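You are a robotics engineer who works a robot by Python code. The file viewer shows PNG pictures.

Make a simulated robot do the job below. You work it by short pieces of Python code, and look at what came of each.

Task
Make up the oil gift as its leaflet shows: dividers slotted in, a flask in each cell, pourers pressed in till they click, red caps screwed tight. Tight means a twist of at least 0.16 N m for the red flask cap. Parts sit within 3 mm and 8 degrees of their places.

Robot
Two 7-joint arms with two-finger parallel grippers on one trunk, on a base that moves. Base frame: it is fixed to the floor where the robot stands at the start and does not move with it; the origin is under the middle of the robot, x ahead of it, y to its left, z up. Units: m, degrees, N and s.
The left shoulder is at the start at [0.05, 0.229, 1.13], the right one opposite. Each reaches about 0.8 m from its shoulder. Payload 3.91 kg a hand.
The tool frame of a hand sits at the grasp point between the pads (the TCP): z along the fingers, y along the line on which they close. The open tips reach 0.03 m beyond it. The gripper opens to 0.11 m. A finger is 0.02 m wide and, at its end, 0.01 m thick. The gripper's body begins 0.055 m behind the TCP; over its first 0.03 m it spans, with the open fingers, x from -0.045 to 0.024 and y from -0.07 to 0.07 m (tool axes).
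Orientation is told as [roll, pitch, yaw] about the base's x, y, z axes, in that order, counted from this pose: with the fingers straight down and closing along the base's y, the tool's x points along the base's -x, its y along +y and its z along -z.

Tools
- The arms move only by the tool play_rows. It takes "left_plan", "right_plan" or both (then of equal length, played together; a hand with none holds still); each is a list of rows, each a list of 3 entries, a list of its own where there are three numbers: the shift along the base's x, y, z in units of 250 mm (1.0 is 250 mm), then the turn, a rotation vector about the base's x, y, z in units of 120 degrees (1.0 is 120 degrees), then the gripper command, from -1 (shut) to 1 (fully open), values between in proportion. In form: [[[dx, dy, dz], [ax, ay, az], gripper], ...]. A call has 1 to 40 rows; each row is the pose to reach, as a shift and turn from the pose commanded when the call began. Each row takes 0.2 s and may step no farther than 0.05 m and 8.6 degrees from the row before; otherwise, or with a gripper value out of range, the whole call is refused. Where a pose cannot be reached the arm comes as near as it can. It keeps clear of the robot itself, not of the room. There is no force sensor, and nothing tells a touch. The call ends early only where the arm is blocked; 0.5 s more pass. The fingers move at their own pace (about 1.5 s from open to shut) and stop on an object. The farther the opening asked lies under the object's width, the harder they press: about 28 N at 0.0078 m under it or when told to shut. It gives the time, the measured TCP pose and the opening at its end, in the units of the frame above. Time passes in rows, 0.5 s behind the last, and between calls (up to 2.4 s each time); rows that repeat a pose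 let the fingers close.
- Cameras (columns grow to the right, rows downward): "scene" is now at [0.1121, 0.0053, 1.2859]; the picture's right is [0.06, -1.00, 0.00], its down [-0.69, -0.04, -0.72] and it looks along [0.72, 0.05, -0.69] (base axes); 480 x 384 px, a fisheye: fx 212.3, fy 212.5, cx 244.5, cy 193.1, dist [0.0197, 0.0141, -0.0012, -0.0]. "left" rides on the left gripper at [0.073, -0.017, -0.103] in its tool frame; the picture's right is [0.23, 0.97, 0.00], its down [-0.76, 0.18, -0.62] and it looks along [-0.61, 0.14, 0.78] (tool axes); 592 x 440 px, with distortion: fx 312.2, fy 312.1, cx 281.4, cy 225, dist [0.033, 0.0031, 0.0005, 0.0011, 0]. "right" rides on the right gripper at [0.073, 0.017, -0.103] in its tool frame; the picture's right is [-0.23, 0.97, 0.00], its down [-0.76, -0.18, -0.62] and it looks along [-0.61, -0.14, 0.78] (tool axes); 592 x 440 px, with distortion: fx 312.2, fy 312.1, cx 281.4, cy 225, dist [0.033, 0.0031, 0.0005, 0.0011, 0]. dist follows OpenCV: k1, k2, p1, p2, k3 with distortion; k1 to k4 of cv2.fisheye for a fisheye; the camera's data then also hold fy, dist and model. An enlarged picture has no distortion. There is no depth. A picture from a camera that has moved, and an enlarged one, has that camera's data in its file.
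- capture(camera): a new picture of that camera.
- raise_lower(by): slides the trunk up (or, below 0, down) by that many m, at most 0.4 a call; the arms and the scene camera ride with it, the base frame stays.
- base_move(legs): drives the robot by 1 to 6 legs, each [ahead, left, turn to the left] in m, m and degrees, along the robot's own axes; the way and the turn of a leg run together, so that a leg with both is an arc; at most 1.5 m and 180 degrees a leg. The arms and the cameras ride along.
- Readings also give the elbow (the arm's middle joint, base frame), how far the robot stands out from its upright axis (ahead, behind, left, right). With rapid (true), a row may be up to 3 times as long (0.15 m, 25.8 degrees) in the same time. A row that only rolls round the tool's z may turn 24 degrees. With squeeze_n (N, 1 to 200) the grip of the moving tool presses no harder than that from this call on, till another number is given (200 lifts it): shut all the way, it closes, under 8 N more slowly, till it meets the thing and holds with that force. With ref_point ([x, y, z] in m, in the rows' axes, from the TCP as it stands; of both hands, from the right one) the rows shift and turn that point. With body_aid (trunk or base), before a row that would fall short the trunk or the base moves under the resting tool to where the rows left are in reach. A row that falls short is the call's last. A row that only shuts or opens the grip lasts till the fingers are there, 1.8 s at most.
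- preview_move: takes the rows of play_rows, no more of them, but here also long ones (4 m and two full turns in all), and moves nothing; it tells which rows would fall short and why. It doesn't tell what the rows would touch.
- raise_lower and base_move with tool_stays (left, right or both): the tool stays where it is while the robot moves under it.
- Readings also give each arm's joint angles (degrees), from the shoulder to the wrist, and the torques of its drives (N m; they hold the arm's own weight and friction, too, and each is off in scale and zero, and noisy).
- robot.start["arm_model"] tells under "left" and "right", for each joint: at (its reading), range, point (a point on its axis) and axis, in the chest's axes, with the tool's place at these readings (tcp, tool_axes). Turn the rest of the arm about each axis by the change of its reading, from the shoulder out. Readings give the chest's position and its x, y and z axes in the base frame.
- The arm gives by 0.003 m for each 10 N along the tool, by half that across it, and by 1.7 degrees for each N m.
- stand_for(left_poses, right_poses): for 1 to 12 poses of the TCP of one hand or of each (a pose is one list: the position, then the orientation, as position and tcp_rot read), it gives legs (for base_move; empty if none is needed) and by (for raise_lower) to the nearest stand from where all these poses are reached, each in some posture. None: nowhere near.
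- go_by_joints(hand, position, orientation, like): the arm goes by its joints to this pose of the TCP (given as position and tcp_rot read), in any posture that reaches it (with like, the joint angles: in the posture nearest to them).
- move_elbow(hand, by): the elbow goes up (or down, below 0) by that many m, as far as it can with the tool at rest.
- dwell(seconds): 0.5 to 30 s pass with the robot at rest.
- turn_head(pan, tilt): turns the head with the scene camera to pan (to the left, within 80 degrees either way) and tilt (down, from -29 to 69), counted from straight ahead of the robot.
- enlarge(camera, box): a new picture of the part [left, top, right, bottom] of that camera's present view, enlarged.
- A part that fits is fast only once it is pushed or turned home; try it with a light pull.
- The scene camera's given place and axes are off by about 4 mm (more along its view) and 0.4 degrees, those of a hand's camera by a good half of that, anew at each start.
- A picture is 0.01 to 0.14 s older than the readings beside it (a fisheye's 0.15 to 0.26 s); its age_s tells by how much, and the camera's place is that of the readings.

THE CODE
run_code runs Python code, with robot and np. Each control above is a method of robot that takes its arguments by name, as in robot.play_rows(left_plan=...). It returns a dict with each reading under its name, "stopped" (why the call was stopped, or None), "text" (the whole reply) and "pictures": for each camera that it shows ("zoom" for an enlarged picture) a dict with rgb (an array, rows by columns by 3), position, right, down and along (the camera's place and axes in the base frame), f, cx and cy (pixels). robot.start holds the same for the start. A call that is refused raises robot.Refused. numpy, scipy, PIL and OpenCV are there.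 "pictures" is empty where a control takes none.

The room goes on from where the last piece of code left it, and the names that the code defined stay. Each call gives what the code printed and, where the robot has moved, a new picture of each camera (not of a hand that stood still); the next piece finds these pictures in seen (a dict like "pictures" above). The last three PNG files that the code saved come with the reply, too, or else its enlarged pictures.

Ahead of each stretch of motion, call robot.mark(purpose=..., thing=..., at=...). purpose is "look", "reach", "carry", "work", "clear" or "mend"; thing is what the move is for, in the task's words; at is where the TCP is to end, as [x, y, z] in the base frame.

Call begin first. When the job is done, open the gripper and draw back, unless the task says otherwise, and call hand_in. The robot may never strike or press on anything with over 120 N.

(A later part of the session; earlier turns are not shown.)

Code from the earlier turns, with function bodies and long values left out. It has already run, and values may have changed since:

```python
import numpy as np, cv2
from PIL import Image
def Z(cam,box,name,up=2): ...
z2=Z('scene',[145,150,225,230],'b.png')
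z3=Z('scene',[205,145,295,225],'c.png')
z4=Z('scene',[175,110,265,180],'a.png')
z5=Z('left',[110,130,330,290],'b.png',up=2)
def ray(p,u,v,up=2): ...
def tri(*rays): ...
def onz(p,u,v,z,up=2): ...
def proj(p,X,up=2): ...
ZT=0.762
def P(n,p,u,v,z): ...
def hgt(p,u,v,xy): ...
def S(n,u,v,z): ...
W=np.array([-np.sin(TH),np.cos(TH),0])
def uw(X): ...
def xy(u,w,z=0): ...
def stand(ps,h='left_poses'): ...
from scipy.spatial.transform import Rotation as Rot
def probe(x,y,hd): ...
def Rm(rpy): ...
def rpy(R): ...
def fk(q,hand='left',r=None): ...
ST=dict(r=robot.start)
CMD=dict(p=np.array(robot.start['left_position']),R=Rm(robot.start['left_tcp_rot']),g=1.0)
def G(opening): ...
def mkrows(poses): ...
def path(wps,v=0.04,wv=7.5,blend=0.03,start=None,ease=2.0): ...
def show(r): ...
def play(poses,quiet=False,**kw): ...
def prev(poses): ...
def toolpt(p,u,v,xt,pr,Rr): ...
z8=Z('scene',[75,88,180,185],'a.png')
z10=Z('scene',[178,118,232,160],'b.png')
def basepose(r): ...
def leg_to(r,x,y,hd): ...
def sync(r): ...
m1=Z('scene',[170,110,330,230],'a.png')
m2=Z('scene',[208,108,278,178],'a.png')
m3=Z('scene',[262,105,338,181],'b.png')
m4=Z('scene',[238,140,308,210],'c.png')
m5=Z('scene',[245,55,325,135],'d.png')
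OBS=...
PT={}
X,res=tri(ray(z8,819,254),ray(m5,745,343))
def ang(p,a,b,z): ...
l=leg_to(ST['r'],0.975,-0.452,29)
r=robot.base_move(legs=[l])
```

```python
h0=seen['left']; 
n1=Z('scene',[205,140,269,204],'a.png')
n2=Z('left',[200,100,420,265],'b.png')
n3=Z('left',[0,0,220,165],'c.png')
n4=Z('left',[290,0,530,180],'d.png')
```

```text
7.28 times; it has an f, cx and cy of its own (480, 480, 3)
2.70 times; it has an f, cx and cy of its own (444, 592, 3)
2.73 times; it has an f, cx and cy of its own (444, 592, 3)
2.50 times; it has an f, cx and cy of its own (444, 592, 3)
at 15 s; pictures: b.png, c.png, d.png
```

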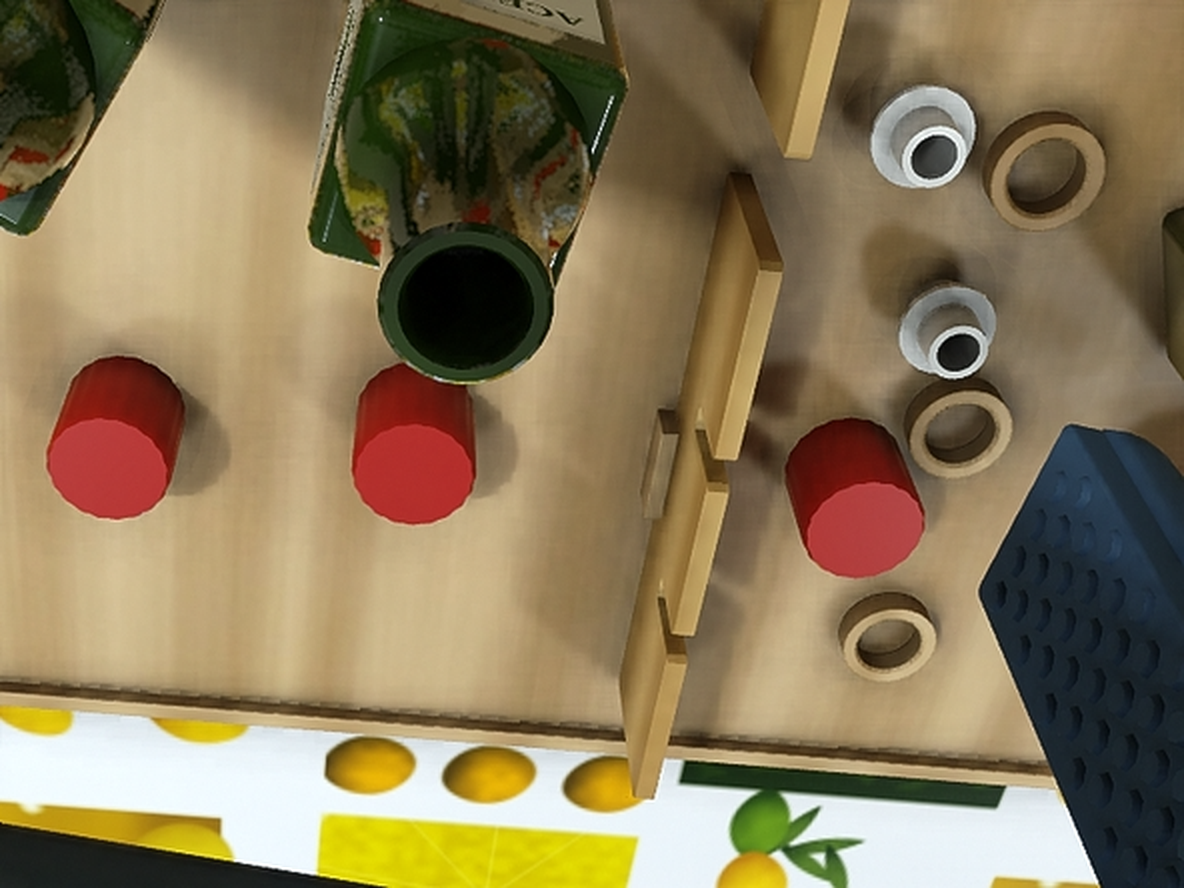

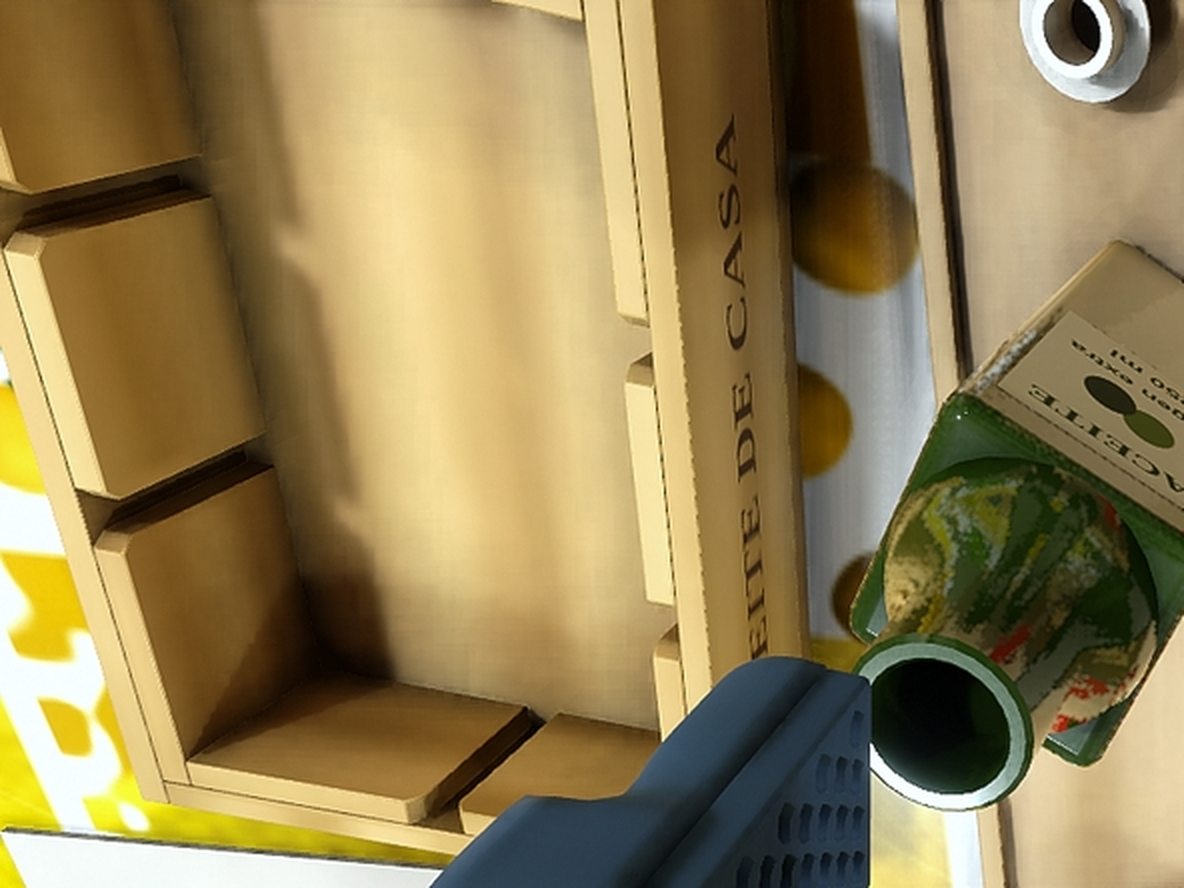

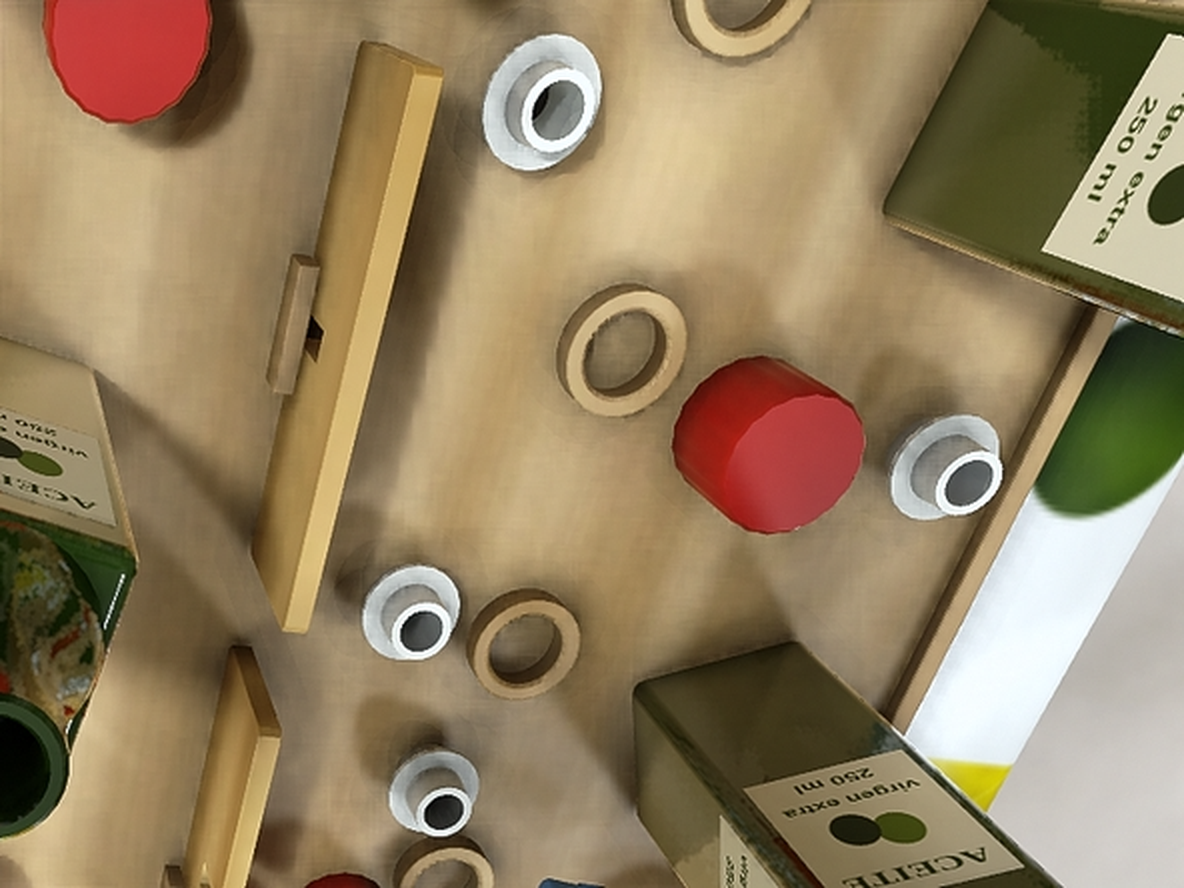

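View /workdir/runs/start0/a.png

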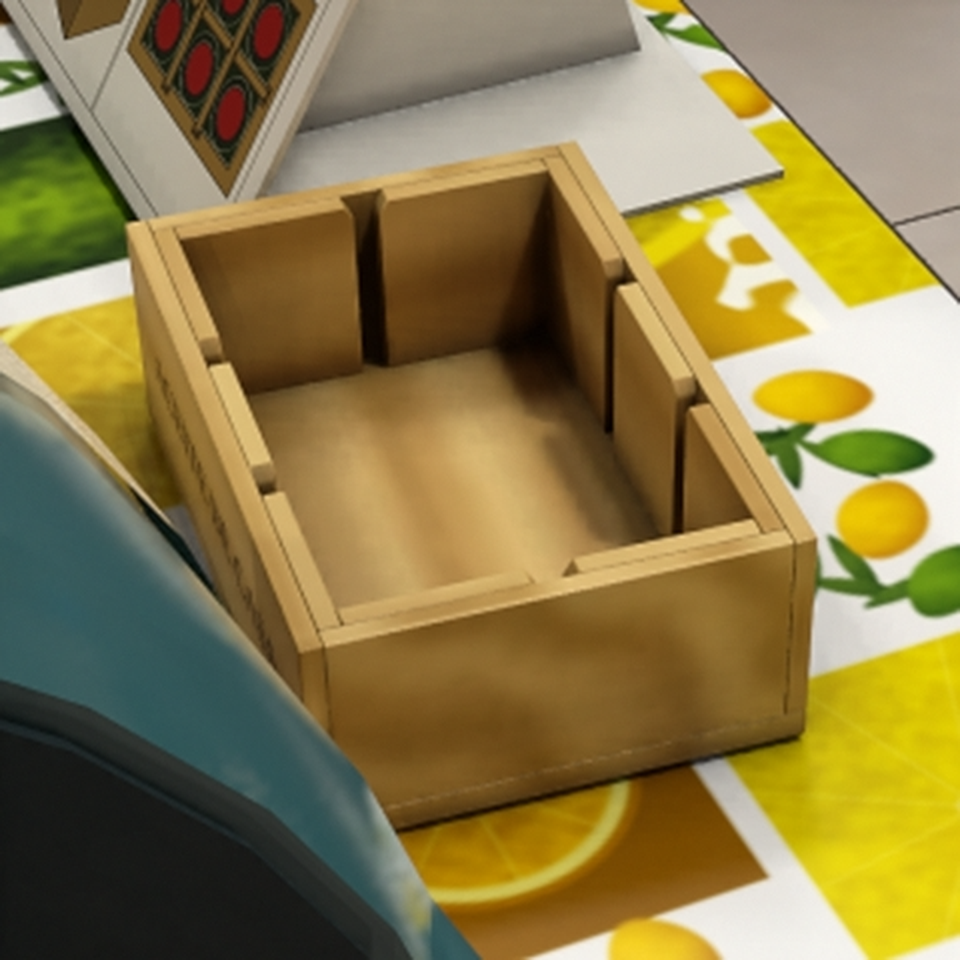

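```python
O2=dict(
 boxBL=[(z10,60,303),(m3,567,185),(n1,577,142),(n3,143,799)],
 boxBR=[(z10,691,247),(m3,847,340),(n1,815,540)],
 boxFL=[(z10,52,518),(n1,127,223)],
 boxFR=[(z10,739,448),(n1,302,654)],
 LL=[(z2,127,394),(m2,451,220),(n2,643,798)],
 LR=[(m2,708,392),(n2,772,265)],
 S1L=[(z4,349,768),(m2,753,429),(n2,798,158)],
 S1R=[(z4,645,714),(m4,560,130),(n4,429,69)],
 b3=[(z4,326,322),(m3,247,111),(n2,465,306)],
 b4=[(z4,310,218),(m3,426,70),(n3,941,725)],
 cB=[(z2,428,495),(z5,697,615),(n2,866,529)],
 cC=[(z2,411,259),(m2,738,314),(n2,413,472)],
 cD=[(z2,379,136),(n2,108,468)],
 cE=[(z3,206,582),(n4,794,463)],
 pb=[(z3,239,697),(m2,429,705),(n4,969,483)],
 pc=[(z3,328,411),(m4,449,240),(n4,560,110)],
 pd=[(z3,176,107),(n3,1075,30)],
 pe=[(z5,509,587),(n2,958,351)],
 pf=[(z5,374,662),(n2,934,157)])
for k,o in O2.items():
    X,res=tri(*[ray(*a) for a in o]); PT[k]=X
    s=''
    if o[-1][0] is not n1: s=((onz(*o[-1],X[2])-X)*1000).round(1)
    print(k,X,uw(X),res,s)
for n,(u,v) in dict(BL=(577,142),BR=(815,540),FL=(127,223),FR=(302,654)).items(): print(n,onz(n1,u,v,0.8205))
a=onz(n2,763,264,0.8165);b=onz(n2,782,267,0.8165);print('thick',np.linalg.norm(a-b))
a=onz(n4,415,67,0.8165);b=onz(n4,443,72,0.8165);print('thick',np.linalg.norm(a-b))
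a=onz(n2,643,798,0.8165);b=onz(n2,772,265,0.8165);print(a,b,np.linalg.norm(a-b),np.degrees(np.arctan2(*(a-b)[1::-1])))
```

```text
boxBL [1.0321 0.3824 0.8204] [1.1007 0.0006] [2.9 1.3 1.  3.6] [ 0.8 -4.   0. ]
boxBR [1.0797 0.2076 0.8198] [ 1.0847 -0.1799] [1.8 0.5 2.3] 
boxFL [0.909  0.3492 0.8216] [0.9737 0.0121] [1.9 1.9] 
boxFR [0.9582 0.1737 0.8203] [ 0.9589 -0.1695] [3.1 3.1] 
LL [0.6331 0.3665 0.8135] [0.7209 0.1241] [0.8 2.6 2.4] [ 2.6 -1.9  0. ]
LR [0.6935 0.2107 0.8149] [ 0.7235 -0.043 ] [2.5 2.5] [ 2.3 -1.5  0. ]
S1L [0.7033 0.187  0.8146] [ 0.7245 -0.0686] [1.8 2.2 1.7] [ 1.4 -1.2  0. ]
S1R [0.7434 0.0834 0.8154] [ 0.7262 -0.1797] [0.7 2.3 2.3] [ 1.9 -1.2  0. ]
b3 [0.7828 0.1938 0.9482] [ 0.8014 -0.0898] [0.7 2.4 2.5] [ 2.2 -1.8  0. ]
b4 [0.8631 0.2157 0.9492] [ 0.8843 -0.0971] [1.3 1.9 2.8] [ 1.6 -2.5  0. ]
cB [0.6191 0.2707 0.7892] [0.6746 0.0391] [1.2 0.8 0.6] [ 0.4 -0.5  0. ]
cC [0.7353 0.3117 0.7906] [0.7978 0.0372] [1.2 2.6 3.1] [ 2.4 -2.7  0. ]
cD [0.8098 0.3464 0.7898] [0.8797 0.0439] [1.4 1.4] [ 0.1 -1.6  0. ]
cE [0.6139 0.1057 0.7896] [ 0.6124 -0.1138] [0.8 0.8] [ 0.2 -0.8  0. ]
pb [0.5683 0.0901 0.784 ] [ 0.5643 -0.1127] [1.  1.7 1.4] [ 1.5 -0.7  0. ]
pc [0.7068 0.0754 0.7849] [ 0.6891 -0.1745] [0.6 1.9 1.9] [ 1.6 -1.   0. ]
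pd [0.8979 0.1562 0.7867] [ 0.8963 -0.165 ] [1.3 1.3] [ 0.1 -1.3  0. ]
pe [0.6267 0.2175 0.7819] [ 0.6632 -0.0134] [0.4 0.4] [0.1 0.4 0. ]
pf [0.6641 0.1802 0.782 ] [ 0.6854 -0.0614] [0.9 0.9] [-0.2 -1.   0. ]
BL [1.0316 0.3807 0.8205]
BR [1.0789 0.2032 0.8205]
FL [0.9086 0.3473 0.8205]
FR [0.9576 0.169  0.8205]
thick 0.004444142663713383
thick 0.0055293307933846104
[0.6373 0.3623 0.8165] [0.6965 0.2087 0.8165] 0.16463255310926705 111.04290238201943
at 15 s; pictures: none, as the robot has not moved
```

```python
def slerp(Ra,Rb,f): return Rot.from_rotvec(Rot.from_matrix(Rb@Ra.T).as_rotvec()*f).as_matrix()@Ra
def lerp(a,b,f): return (a[0]+f*(b[0]-a[0]),slerp(a[1],b[1],f),a[2]+f*(b[2]-a[2]))
def path(wps,v=0.042,wv=7.8,blend=0.04,start=None,ease=2.0):
    s=start or (CMD['p'],CMD['R'],CMD['g'])
    pts=[s]+[(np.array(w[0],float),w[1],w[2]) for w in wps]
    vs=[(w[3] if len(w)>3 and w[3] else v) for w in wps]
    bl=[0]+[(w[4] if len(w)>4 else blend) for w in wps]; bl[-1]=0
    L=[np.linalg.norm(pts[i+1][0]-pts[i][0]) for i in range(len(wps))]
    fr=lambda i,j: 0 if bl[j]==0 or L[i]<1e-6 else min(0.5,bl[j]/L[i])
    dense=[s];sp=[]
    for i in range(len(wps)):
        f0=fr(i,i);f1=1-fr(i,i+1)
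        for f in np.linspace(f0,f1,41)[1:]: dense.append(lerp(pts[i],pts[i+1],f)); sp.append(vs[i])
        if i<len(wps)-1 and bl[i+1]>0:
            A=lerp(pts[i],pts[i+1],f1);B=pts[i+1];C=lerp(pts[i+1],pts[i+2],fr(i+1,i+1))
            for f in np.linspace(0,1,21)[1:]: dense.append(lerp(lerp(A,B,f),lerp(B,C,f),f)); sp.append(vs[i]*(1-f)+vs[i+1]*f)
    dt=[]
    for k in range(1,len(dense)):
        a,b=dense[k-1],dense[k]; rv=Rot.from_matrix(b[1]@a[1].T).as_rotvec(degrees=True)
        dt.append(max(np.linalg.norm(b[0]-a[0])/sp[k-1],np.linalg.norm(rv)/wv,1e-5))
    tt=np.concatenate([[0],np.cumsum(dt)]); T=tt[-1]
    e=min(ease,T); N=max(1,int(np.ceil(T+e))); out=[]
    for k in range(1,N+1):
        x=k/N*(T+e)
        y=x*x/(2*e) if x<e else (T-(T+e-x)**2/(2*e) if x>T else x-e/2)
        j=int(np.clip(np.searchsorted(tt,y),1,len(tt)-1)); f=np.clip((y-tt[j-1])/(tt[j]-tt[j-1]),0,1)
        out.append(lerp(dense[j-1],dense[j],f))
    out[-1]=pts[-1]
    return out
def boxpts(lo,hi,st=0.004):
    ax=[np.linspace(l,h,max(2,int((h-l)/st)+2)) for l,h in zip(lo,hi)]
    g=np.stack(np.meshgrid(*ax,indexing='ij'),-1).reshape(-1,3)
    m=np.any((np.abs(g-np.array(lo))<1e-9)|(np.abs(g-np.array(hi))<1e-9),1); return g[m]
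def cylpts(r,z0,z1,st=0.005):
    return np.array([[r*np.cos(a),r*np.sin(a),z] for a in np.linspace(0,2*np.pi,int(2*np.pi*r/st)+6) for z in np.linspace(z0,z1,int((z1-z0)/st)+2)])
BODY=dict(hous=boxpts([-.026,-.057,-.10],[.025,.057,-.054]),back=boxpts([-.045,-.057,-.10],[-.026,.057,-.054]),cam=boxpts([.05,-.04,-.13],[.10,.008,-.076]),wrist=cylpts(.042,-.24,-.10))
def handpts(op):
    d=dict(BODY); h=op/2
    d['fing']=np.vstack([boxpts([-.01,h,0.002],[.01,h+.01,.031]),boxpts([-.01,-h-.01,0.002],[.01,-h,.031]),boxpts([-.011,h,-.06],[.011,h+.015,.002]),boxpts([-.011,-h-.015,-.06],[.011,-h,.002])])
    return d
def sd_box(Pw,c,yaw,half):
    a=np.radians(yaw);Q=Pw-np.array(c);Q=np.stack([Q[:,0]*np.cos(a)+Q[:,1]*np.sin(a),-Q[:,0]*np.sin(a)+Q[:,1]*np.cos(a),Q[:,2]],1)
    q=np.abs(Q)-np.array(half);return np.linalg.norm(np.maximum(q,0),axis=1)+np.minimum(q.max(1),0)
def sd_cyl(Pw,c,r,z0,z1):
    q=np.stack([np.linalg.norm(Pw[:,:2]-np.array(c)[:2],axis=1)-r,np.abs(Pw[:,2]-(z0+z1)/2)-(z1-z0)/2],1);return np.linalg.norm(np.maximum(q,0),axis=1)+np.minimum(q.max(1),0)
def mk_bottle(c,yaw,zb=0.761,top=0.187):
    return lambda Pw: np.minimum(np.minimum(sd_box(Pw,[c[0],c[1],zb+.067],yaw,[.022,.022,.067]),sd_cyl(Pw,c,.02,zb,zb+.15)),sd_cyl(Pw,c,.0135,zb,zb+top))
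off=np.array([0.003,-0.001,0])
BOT={1:(np.array([0.5576,0.1698,0])+off,44),2:(np.array([0.602,0.0294,0])+off,14.5),3:(np.array([0.7850,0.192,0]),10),4:(np.array([0.8647,0.2132,0]),82.5),5:(np.array([0.8951,0.0815,0])+off,5.5),6:(np.array([0.8221,0.0451,0])+off,55.5)}
OBST={f'b{k}':mk_bottle(c,y) for k,(c,y) in BOT.items()}
def leaf(Pw):
    a=xy(1.018,0.05,0.752);b=xy(1.1544,0.05,1.02); e=(b-a)/np.linalg.norm(b-a);Q=Pw-a
    s=np.clip(Q@e,0,np.linalg.norm(b-a));t=np.clip(Q@W,0,0.42); return np.linalg.norm(Q-np.outer(s,e)-np.outer(t,W),axis=1)
OBST['leaflet']=leaf
def clear(poses,skip=(),held=None,thr=0.015):
    best={}
    seq=[(CMD['p'],CMD['R'],CMD['g'])]+list(poses)
    for i in range(1,len(seq)):
      for f in (0.5,1):
        p,R,g=lerp(seq[i-1],seq[i],f); hp=handpts((g+1)*0.055)
        if held is not None: hp['held']=held
        for n,pts in hp.items():
            Pw=pts@R.T+p
            for k,fn in OBST.items():
                if k in skip: continue
                d=fn(Pw).min()
                if d<best.get((n,k),(9,))[0]: best[(n,k)]=(round(float(d),4),i)
    print('rows',len(poses),'clearance',{k:v for k,v in best.items() if v[0]<thr} or 'ok')
LD=np.array([0.6669,0.2855,0.815]); 
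Rg=Rm([0,0,111.0])
pre=np.array([LD[0],LD[1],0.875])
ps=path([(np.array([LD[0]+0.005,LD[1]-0.004,1.0]),Rg,G(0.036)),(pre,Rg,G(0.032))],blend=0.06)
clear(ps);prev(ps+path([(np.array([LD[0],LD[1],0.823]),Rg,G(0.032))],start=ps[-1]))
```

```text
rows 10 clearance ok
every row is in reach
at 15 s; pictures: scene
```

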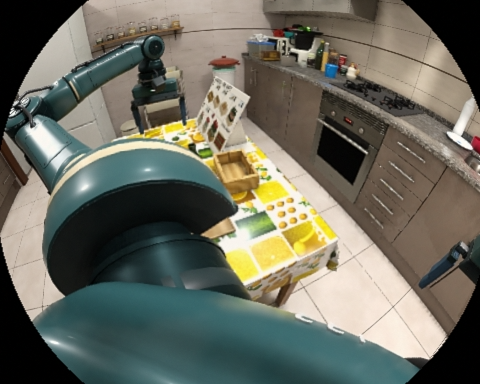

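```python
VIEWS={}
def HZ(box,name,key=None,up=2):
    p=Z('left',box,name,up); p['cmd']=(CMD['p'].copy(),CMD['R'].copy()); p['meas']=(np.array(ST['r']['left_position']),Rm(ST['r']['left_tcp_rot']))
    if key: VIEWS[key]=p
    return p
for p in (n2,n3,n4): p['cmd']=(CMD['p'].copy(),CMD['R'].copy()); p['meas']=(np.array(ST['r']['left_position']),Rm(ST['r']['left_tcp_rot']))
robot.mark(purpose='reach',thing='long divider',at=[float(LD[0]),float(LD[1]),0.823])
r=play(ps)
k1=HZ([150,20,450,245],'a.png')
```

```text
t 18.0 stop None | p [0.6672 0.2879 0.8729] uw [0.7256 0.0385] rot [-0.1, 0.2, 110.8] open 0.0329
   err mm [ 0.3  2.4 -2.1] q [75.8, 105.3, -103.9, 46.0, 112.7, -73.5, 18.8] tau [-2.04, 4.55, 3.5, -1.62, 0.0, -0.13, -0.04] elbow [0.6971, -0.0005, 1.142] chest z 1.1299
1.99 times; it has an f, cx and cy of its own (444, 592, 3)
at 18 s; pictures: scene, left, a.png
```

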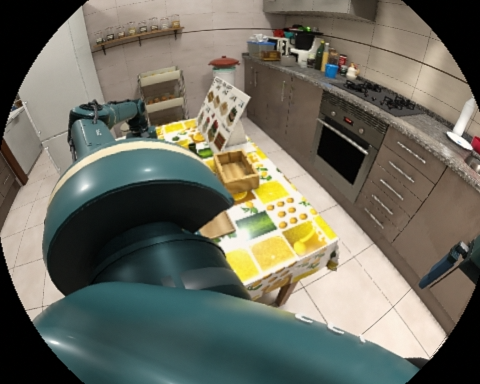

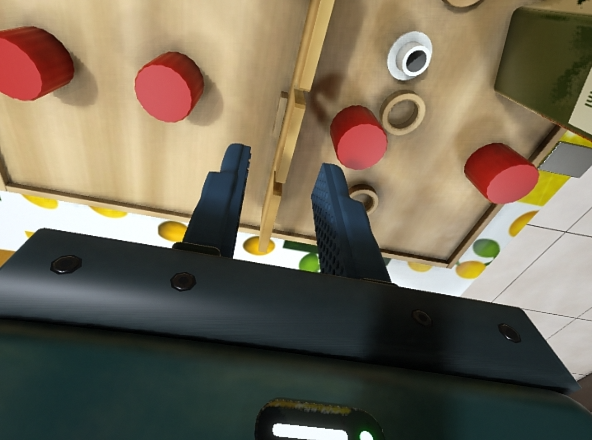

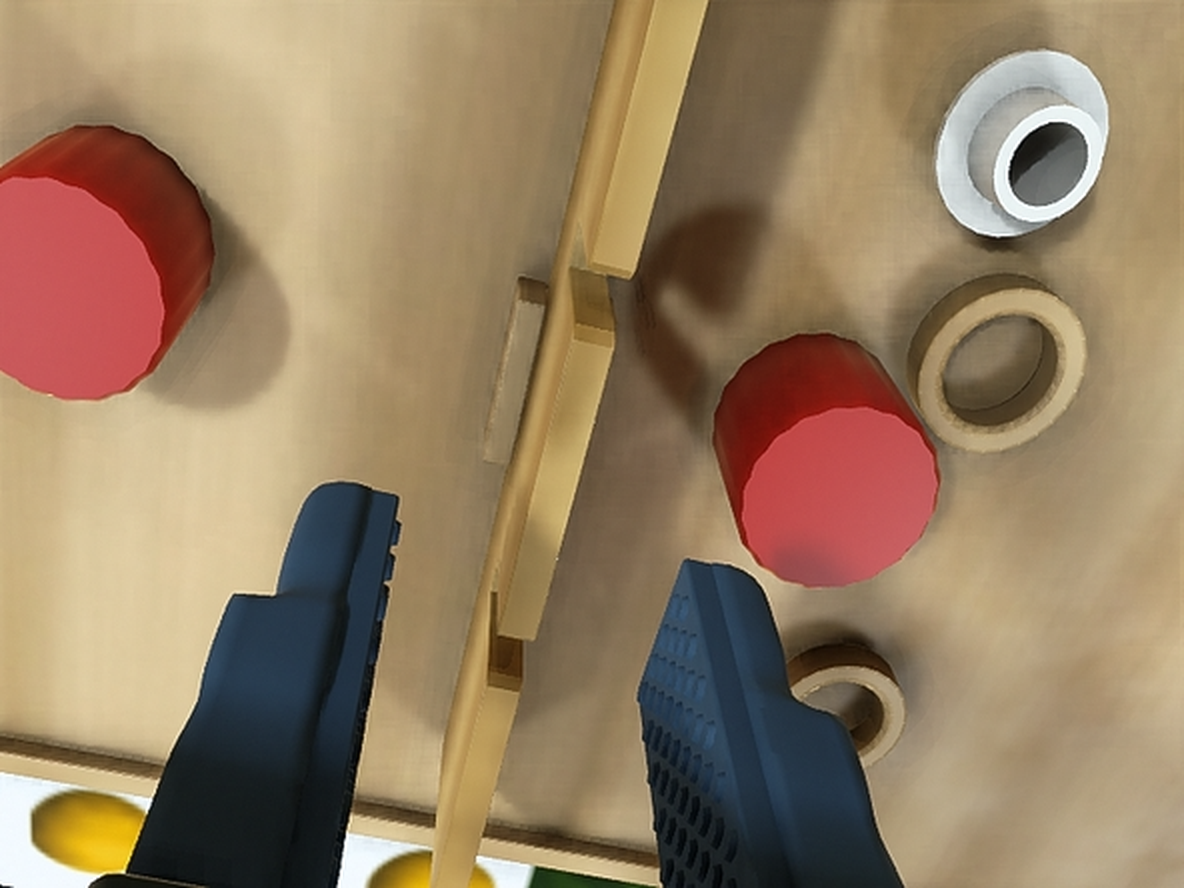

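```python
def camtool(p):
    P_,R=p['meas']; return R.T@(np.array(p['position'])-P_), R.T@np.array([p['right'],p['down'],p['along']]).T
print(camtool(k1)); print(camtool(n2))
HE=dict(t=(camtool(k1)[0]+camtool(n2)[0])/2, R=Rot.from_matrix((camtool(k1)[1]+camtool(n2)[1])/2).as_matrix())
HE0=dict(HE)
def tray_(p,u,v,up=2):
    u=(u+0.5)/up-0.5; v=(v+0.5)/up-0.5
    d=HE['R']@np.array([(u-p['cx'])/p['f'],(v-p['cy'])/p['f'],1]); return HE['t'],d/np.linalg.norm(d)
def tplane(p,u,v,ax,val,up=2):
    o,d=tray_(p,u,v,up); return o+d*(val-o[ax])/d[ax]
def wray(p,u,v,which='meas',up=2):
    o,d=tray_(p,u,v,up); P_,R=p[which]; return P_+R@o,R@d
def wz(p,u,v,z,which='meas',up=2):
    o,d=wray(p,u,v,which,up); return o+d*(z-o[2])/d[2]
for q in ((399,495),(687,560),(640,697)): print(q,tplane(k1,*q,2,0.03))
pairs=dict(s1a=((726,459),(613,275)),s1b=((717,489),(592,343)),s2a=((683,635),(516,638)),s2b=((676,657),(505,688)),cB=((866,529),(840,496)),pe=((958,351),(1049,164)),r1=((959,432),(1002,370)))
for w in ('meas','cmd'):
    print(w)
    for k,(a,b) in pairs.items():
        X,res=tri(wray(n2,*a,w),wray(k1,*b,w)); print(k,X,res,'tool',k1[w][1].T@(X-k1[w][0]))
print(fk(r['left_joint angles'],'left',r)[0])
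```

```text
(array([ 0.0726, -0.0184, -0.1042]), array([[ 0.2286, -0.7609, -0.6074],
       [ 0.9735,  0.1792,  0.1419],
       [ 0.0009, -0.6237,  0.7817]]))
(array([ 0.0723, -0.0189, -0.1038]), array([[ 0.2274, -0.7616, -0.6069],
       [ 0.9737,  0.1779,  0.1416],
       [ 0.0001, -0.6232,  0.7821]]))
(399, 495) [ 0.0099 -0.0185  0.03  ]
(687, 560) [0.0096 0.0163 0.03  ]
(640, 697) [-0.0104  0.0164  0.03  ]
meas
s1a [0.676  0.2576 0.8133] [0.2 0.2] tool [0.0312 0.0026 0.0597]
s1b [0.6733 0.2659 0.8136] [0.2 0.2] tool [0.0225 0.0022 0.0594]
s2a [0.6581 0.3066 0.8169] [0.4 0.4] tool [-0.0209  0.002   0.0559]
s2b [0.6513 0.3194 0.808 ] [0.1 0.1] tool [-0.0353  0.0038  0.0648]
cB [0.6228 0.2674 0.7951] [0.3 0.3] tool [0.0031 0.0489 0.0777]
pe [0.6282 0.2168 0.785 ] [0. 0.] tool [0.0523 0.0619 0.088 ]
r1 [0.6037 0.2416 0.7689] [0. 0.] tool [0.0204 0.076  0.1039]
cmd
s1a [0.6764 0.2559 0.8158] [1.1 1.1] tool [0.031  0.0017 0.0592]
s1b [0.6735 0.2643 0.8156] [1.1 1.1] tool [0.0222 0.0014 0.0594]
s2a [0.6559 0.3079 0.8132] [1.2 1.2] tool [-0.0249  0.0022  0.0618]
s2b [0.6478 0.3227 0.8014] [0.9 0.9] tool [-0.0416  0.0045  0.0736]
cB [0.6253 0.2644 0.8012] [0.7 0.7] tool [0.0048 0.0464 0.0738]
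pe [0.6303 0.215  0.7905] [0.8 0.8] tool [0.0527 0.0594 0.0845]
r1 [0.6067 0.2391 0.7758] [0.9 0.9] tool [0.0217 0.0728 0.0992]
[0.6694 0.2875 0.8719]
at 18 s; pictures: none, as the robot has not moved
```

```python
HE['t']=HE0['t']+np.array([0.0003,0.001,0])
pts=[tplane(k1,*q,2,0.058) for q in ((683,0),(613,275),(592,343),(516,638),(505,688),(460,887))]
for q in pts: print(q)
pts=np.array(pts); k=np.polyfit(pts[:,0],pts[:,1],1); print('line',k,np.degrees(k[0]))
xc=(pts[1,0]+pts[2,0]+pts[3,0]+pts[4,0])/4; print('xc',xc)
tg=CMD['p']+CMD['R']@np.array([xc,k[1],0]); tg[2]=0.825
Rg=Rot.from_euler('z',-np.degrees(k[0])*0.7,degrees=True).as_matrix()@CMD['R']
print(tg,rpy(Rg))
robot.mark(purpose='reach',thing='long divider',at=[float(v) for v in tg])
ps=path([(tg,Rg,G(0.022))],v=0.025)
r=play(ps+[(tg,Rg,-1.0)])
k2=HZ([150,0,450,225],'a.png')
```

```text
[0.0615 0.0032 0.058 ]
[0.032  0.0036 0.058 ]
[0.0233 0.0032 0.058 ]
[-0.0215  0.0036  0.058 ]
[-0.0306  0.0039  0.058 ]
[-0.0729  0.0054  0.058 ]
line [-0.0143  0.0038] -0.8201025186163379
xc 0.0008115711108893642
[0.6636 0.2834 0.825 ] [  0.       0.     111.5741]
t 20.6 stop None | p [0.6639 0.2828 0.8223] uw [0.7208 0.0349] rot [-0.3, 0.2, 111.2] open 0.005
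   err mm [ 0.3 -0.6 -2.7] q [80.0, 101.5, -121.4, 42.7, 124.3, -65.2, 15.2] tau [-2.49, 4.37, 1.64, -2.85, -0.4, -0.38, -0.01] elbow [0.7079, 0.0094, 1.1279] chest z 1.1299
1.99 times; it has an f, cx and cy of its own (444, 592, 3)
at 21 s; pictures: scene, left, a.png
```

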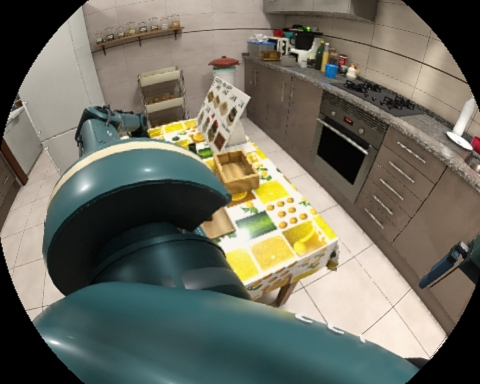

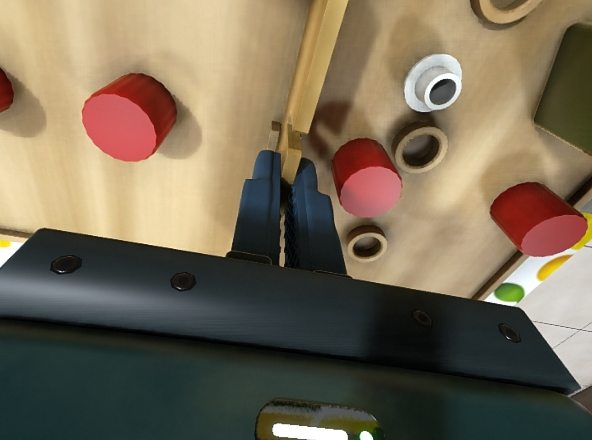

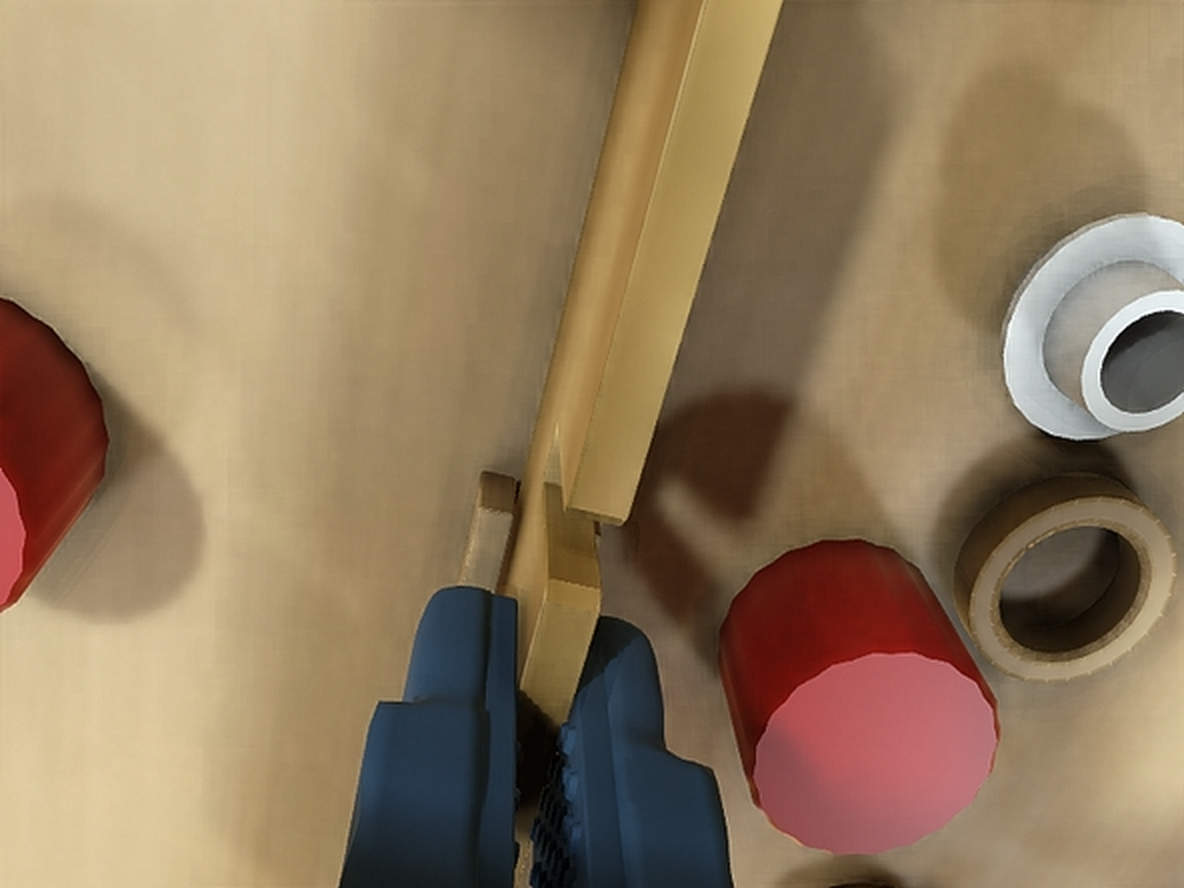

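```python
held=boxpts([-.083,-.0025,.007],[.083,.0025,.063])
BC=np.array([0.9945,0.2735,0.8205]); BY=105.2
Rb=Rm([0,0,BY])
p0=CMD['p'].copy()
hov=np.array([BC[0],BC[1],0.896])
ps=path([(p0+[0,0,0.025],CMD['R'],-1,0.025,0),(np.array([p0[0],p0[1],1.045]),CMD['R'],-1,None,0.09),(np.array([BC[0],BC[1],1.045]),Rb,-1,None,0.08),(hov,Rb,-1)])
clear(ps,held=held,thr=0.025);prev(ps)
```

```text
rows 18 clearance {('cam', 'b3'): (0.0241, 1)}
every row is in reach
at 21 s; pictures: scene
```

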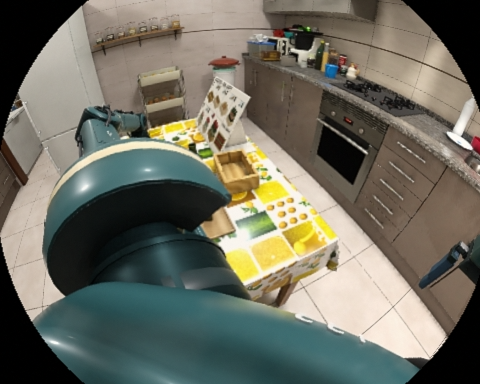

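```python
robot.mark(purpose='carry',thing='long divider',at=[float(BC[0]),float(BC[1]),0.823])
r=play(ps)
k3=HZ([100,0,460,270],'a.png')
n5=Z('scene',[205,135,269,199],'b.png')
```

```text
t 25.4 stop None | p [0.9952 0.2744 0.895 ] uw [ 1.0286 -0.0879] rot [0.0, 0.1, 105.4] open 0.005
   err mm [ 0.7  0.9 -1. ] q [41.2, 82.5, -42.0, 70.5, 85.0, -87.6, 62.2] tau [6.48, 10.32, 5.58, 0.66, -0.01, -0.13, -0.12] elbow [0.7906, 0.0523, 1.1007] chest z 1.1299
1.66 times; it has an f, cx and cy of its own (444, 592, 3)
7.27 times; it has an f, cx and cy of its own (480, 480, 3)
at 25 s; pictures: scene, left, a.png, b.png
```

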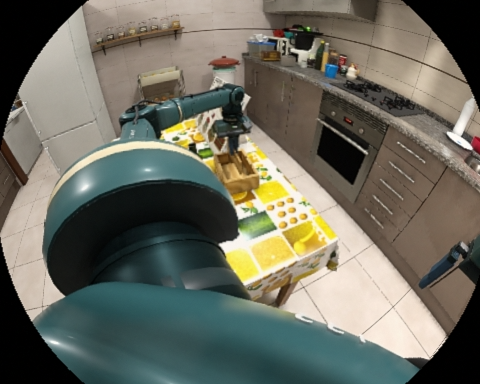

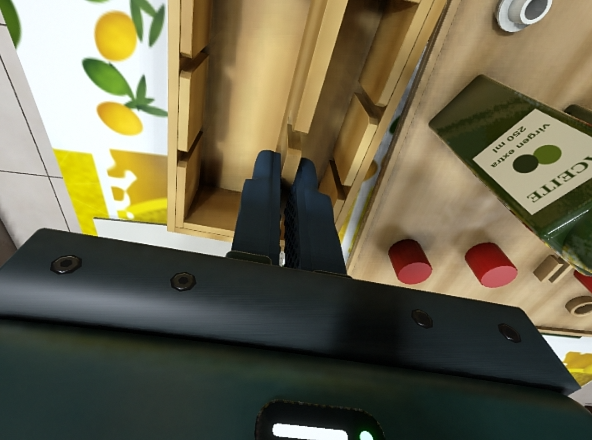

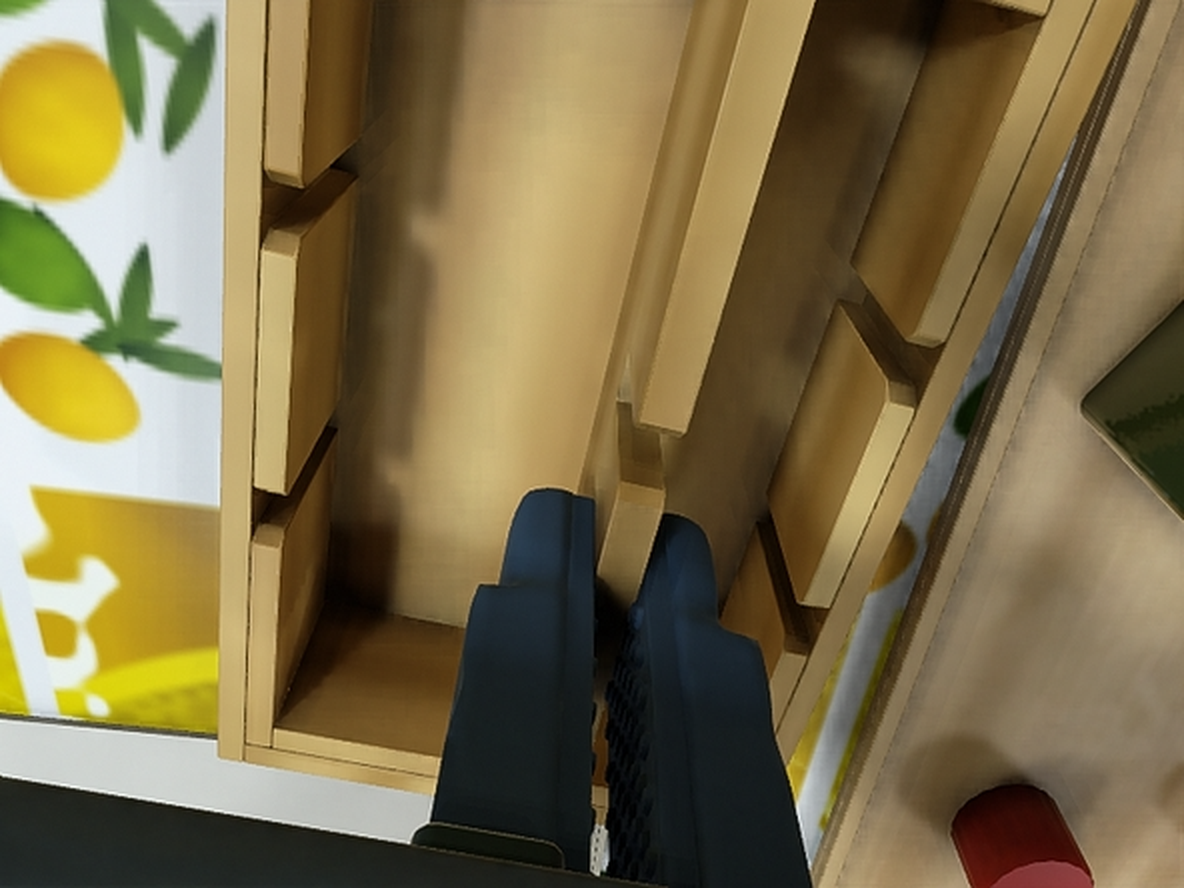

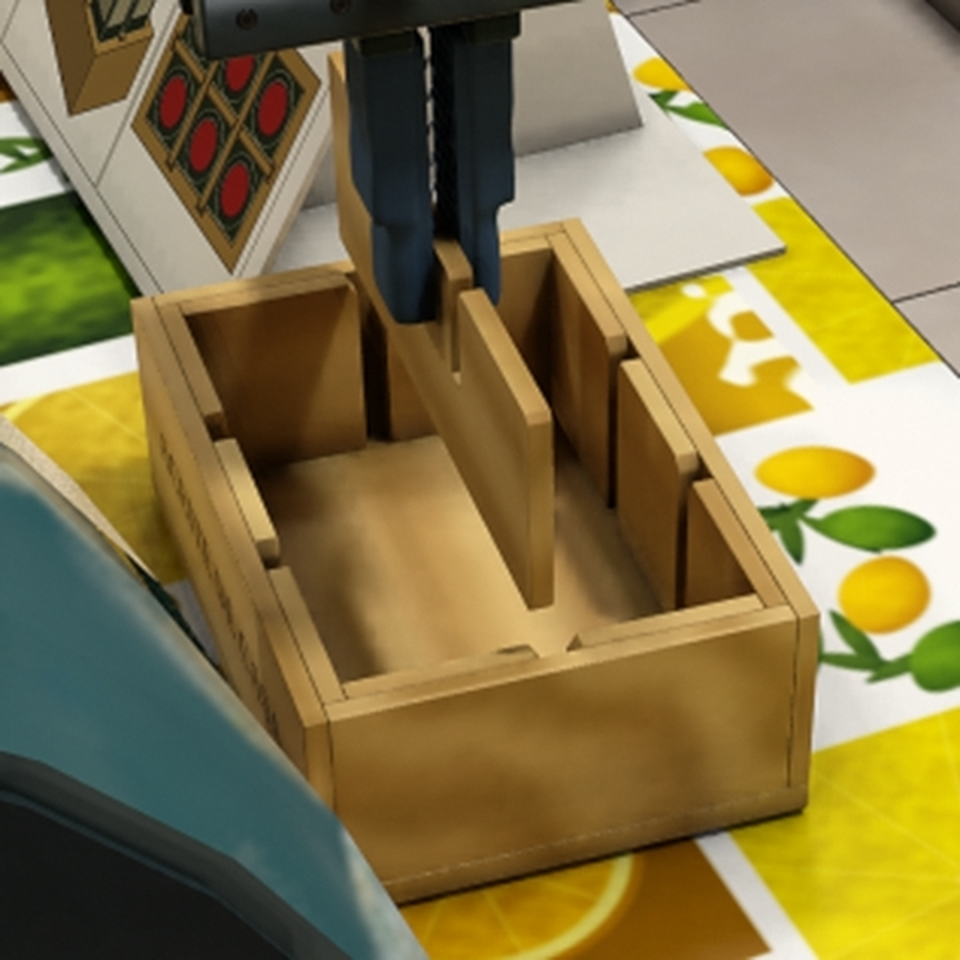

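```python
zt=0.0745
F=dict(Lseam0=(266,0),Lseam1=(244,760),Lout0=(226,0),Lout1=(218,757),Lin0=(309,0),Lin1=(273,729),Rin0=(1039,16),Rin1=(917,340),Rin2=(800,603),Rseam0=(1093,0),Rseam1=(940,346),Rseam2=(828,608),
 gL1a=(284,184),gL1b=(279,250),gL2a=(270,491),gL2b=(267,543),gR1a=(928,343),gR1b=(906,404),gR2a=(814,606),gR2b=(795,653))
Q={k:tplane(k3,*v,2,zt) for k,v in F.items()}
for k,v in Q.items(): print(k,v)
print('divider')
for q in ((743,0),(816,0),(640,428),(686,434),(619,483),(664,489)): print(q,tplane(k3,*q,2,0.008),)
print('by y plane',tplane(k3,743,0,1,-0.0025),tplane(k3,640,428,1,-0.0025),tplane(k3,816,0,1,0.0025),tplane(k3,686,434,1,0.0025))
print('scene: near bottom',hgt(n5,540,607,(np.array(r['left_position'])+CMD['R']@[0.0825,0,0])[:2]),'near top',hgt(n5,540,421,(np.array(r['left_position'])+CMD['R']@[0.0825,0,0])[:2]),'expected xy',(np.array(r['left_position'])+CMD['R']@[0.0825,0,0]))
print('near groove',onz(n5,553,652,0.8205),'far groove',onz(n5,366,272,0.8205))
```

```text
Lseam0 [ 0.0525 -0.0608  0.0745]
Lseam1 [-0.09   -0.0609  0.0745]
Lout0 [ 0.0512 -0.0663  0.0745]
Lout1 [-0.0904 -0.0665  0.0745]
Lin0 [ 0.0539 -0.0549  0.0745]
Lin1 [-0.0796 -0.0549  0.0745]
Rin0 [0.0755 0.0457 0.0745]
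Rin1 [0.0299 0.0475 0.0745]
Rin2 [-0.0232  0.046   0.0745]
Rseam0 [0.0789 0.0521 0.0745]
Rseam1 [0.0298 0.0517 0.0745]
Rseam2 [-0.023   0.0519  0.0745]
gL1a [ 0.0295 -0.0573  0.0745]
gL1b [ 0.0197 -0.0577  0.0745]
gL2a [-0.0228 -0.0576  0.0745]
gL2b [-0.0338 -0.0577  0.0745]
gR1a [0.0298 0.0495 0.0745]
gR1b [0.0192 0.0501 0.0745]
gR2a [-0.0232  0.049   0.0745]
gR2b [-0.0347  0.0492  0.0745]
divider
(743, 0) [ 0.0696 -0.0039  0.008 ]
(816, 0) [0.0711 0.0024 0.008 ]
(640, 428) [ 0.0299 -0.0028  0.008 ]
(686, 434) [0.0304 0.0023 0.008 ]
(619, 483) [ 0.023  -0.0036  0.008 ]
(664, 489) [0.0235 0.0017 0.008 ]
by y plane [ 0.0693 -0.0025  0.019 ] [ 0.0289 -0.0025  0.0106] [0.0711 0.0025 0.0085] [0.03   0.0025 0.0089]
scene: near bottom [1.0135 0.1949 0.8329] near top [1.0142 0.1949 0.8856] expected xy [1.0168 0.1948 0.895 ]
near groove [1.0164 0.1933 0.8205] far groove [0.973  0.3569 0.8205]
at 25 s; pictures: none, as the robot has not moved
```

```python
for k,(a,b) in dict(inner=((187,762),(273,729)),seam=((165,781),(244,745)),outer=((143,799),(218,757)),g2=((128,556),(279,545)),g1=((42,258),(297,252)),gR=((626,385),(896,402)),gR2=((654,657),(783,652)),floor=((213,197),(358,177))).items():
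    X,res=tri(wray(n3,*a),wray(k3,*b)); print(k,X,res,'tool',k3['meas'][1].T@(X-k3['meas'][0]))
```

```text
inner [1.0268 0.3694 0.8148] [0.8 0.8] tool [-0.0833 -0.0557  0.0801]
seam [1.0311 0.3767 0.8149] [0.9 0.9] tool [-0.0892 -0.0618  0.0799]
outer [1.0354 0.3835 0.8148] [0.6 0.6] tool [-0.0946 -0.0677  0.08  ]
g2 [1.0402 0.3267 0.8116] [0.4 0.4] tool [-0.0386 -0.0573  0.0833]
g1 [1.0546 0.2723 0.8117] [0.1 0.1] tool [ 0.0177 -0.0567  0.0833]
gR [0.9519 0.2436 0.8162] [0.2 0.2] tool [0.0181 0.0499 0.0788]
gR2 [0.9382 0.2977 0.8147] [0.7 0.7] tool [-0.0377  0.0488  0.0802]
floor [1.055  0.2704 0.757 ] [0.6 0.6] tool [ 0.0195 -0.0566  0.138 ]
at 25 s; pictures: none, as the robot has not moved
```

```python
p1=CMD['p']+CMD['R']@np.array([-0.0025,-0.004,0])
p1[2]=0.888; p2=p1.copy(); p2[2]=0.865
robot.mark(purpose='carry',thing='long divider',at=[float(p1[0]),float(p1[1]),0.82])
r=play(path([(p1,CMD['R'],-1,0.008,0.003),(p2,CMD['R'],-1,0.008)],ease=1))
k4=HZ([100,0,460,270],'a.png')
n6=Z('scene',[205,135,269,199],'b.png')
```

```text
t 26.9 stop None | p [0.9986 0.2767 0.8642] uw [ 1.0326 -0.0869] rot [0.0, 0.2, 105.4] open 0.005
   err mm [ 0.9 -0.3 -0.8] q [42.6, 80.4, -47.5, 67.5, 85.3, -83.3, 61.1] tau [5.86, 11.42, 4.96, 0.72, -0.1, 0.05, -0.04] elbow [0.8004, 0.056, 1.0924] chest z 1.1303
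1.66 times; it has an f, cx and cy of its own (444, 592, 3)
7.27 times; it has an f, cx and cy of its own (480, 480, 3)
at 27 s; pictures: scene, left, a.png, b.png
```

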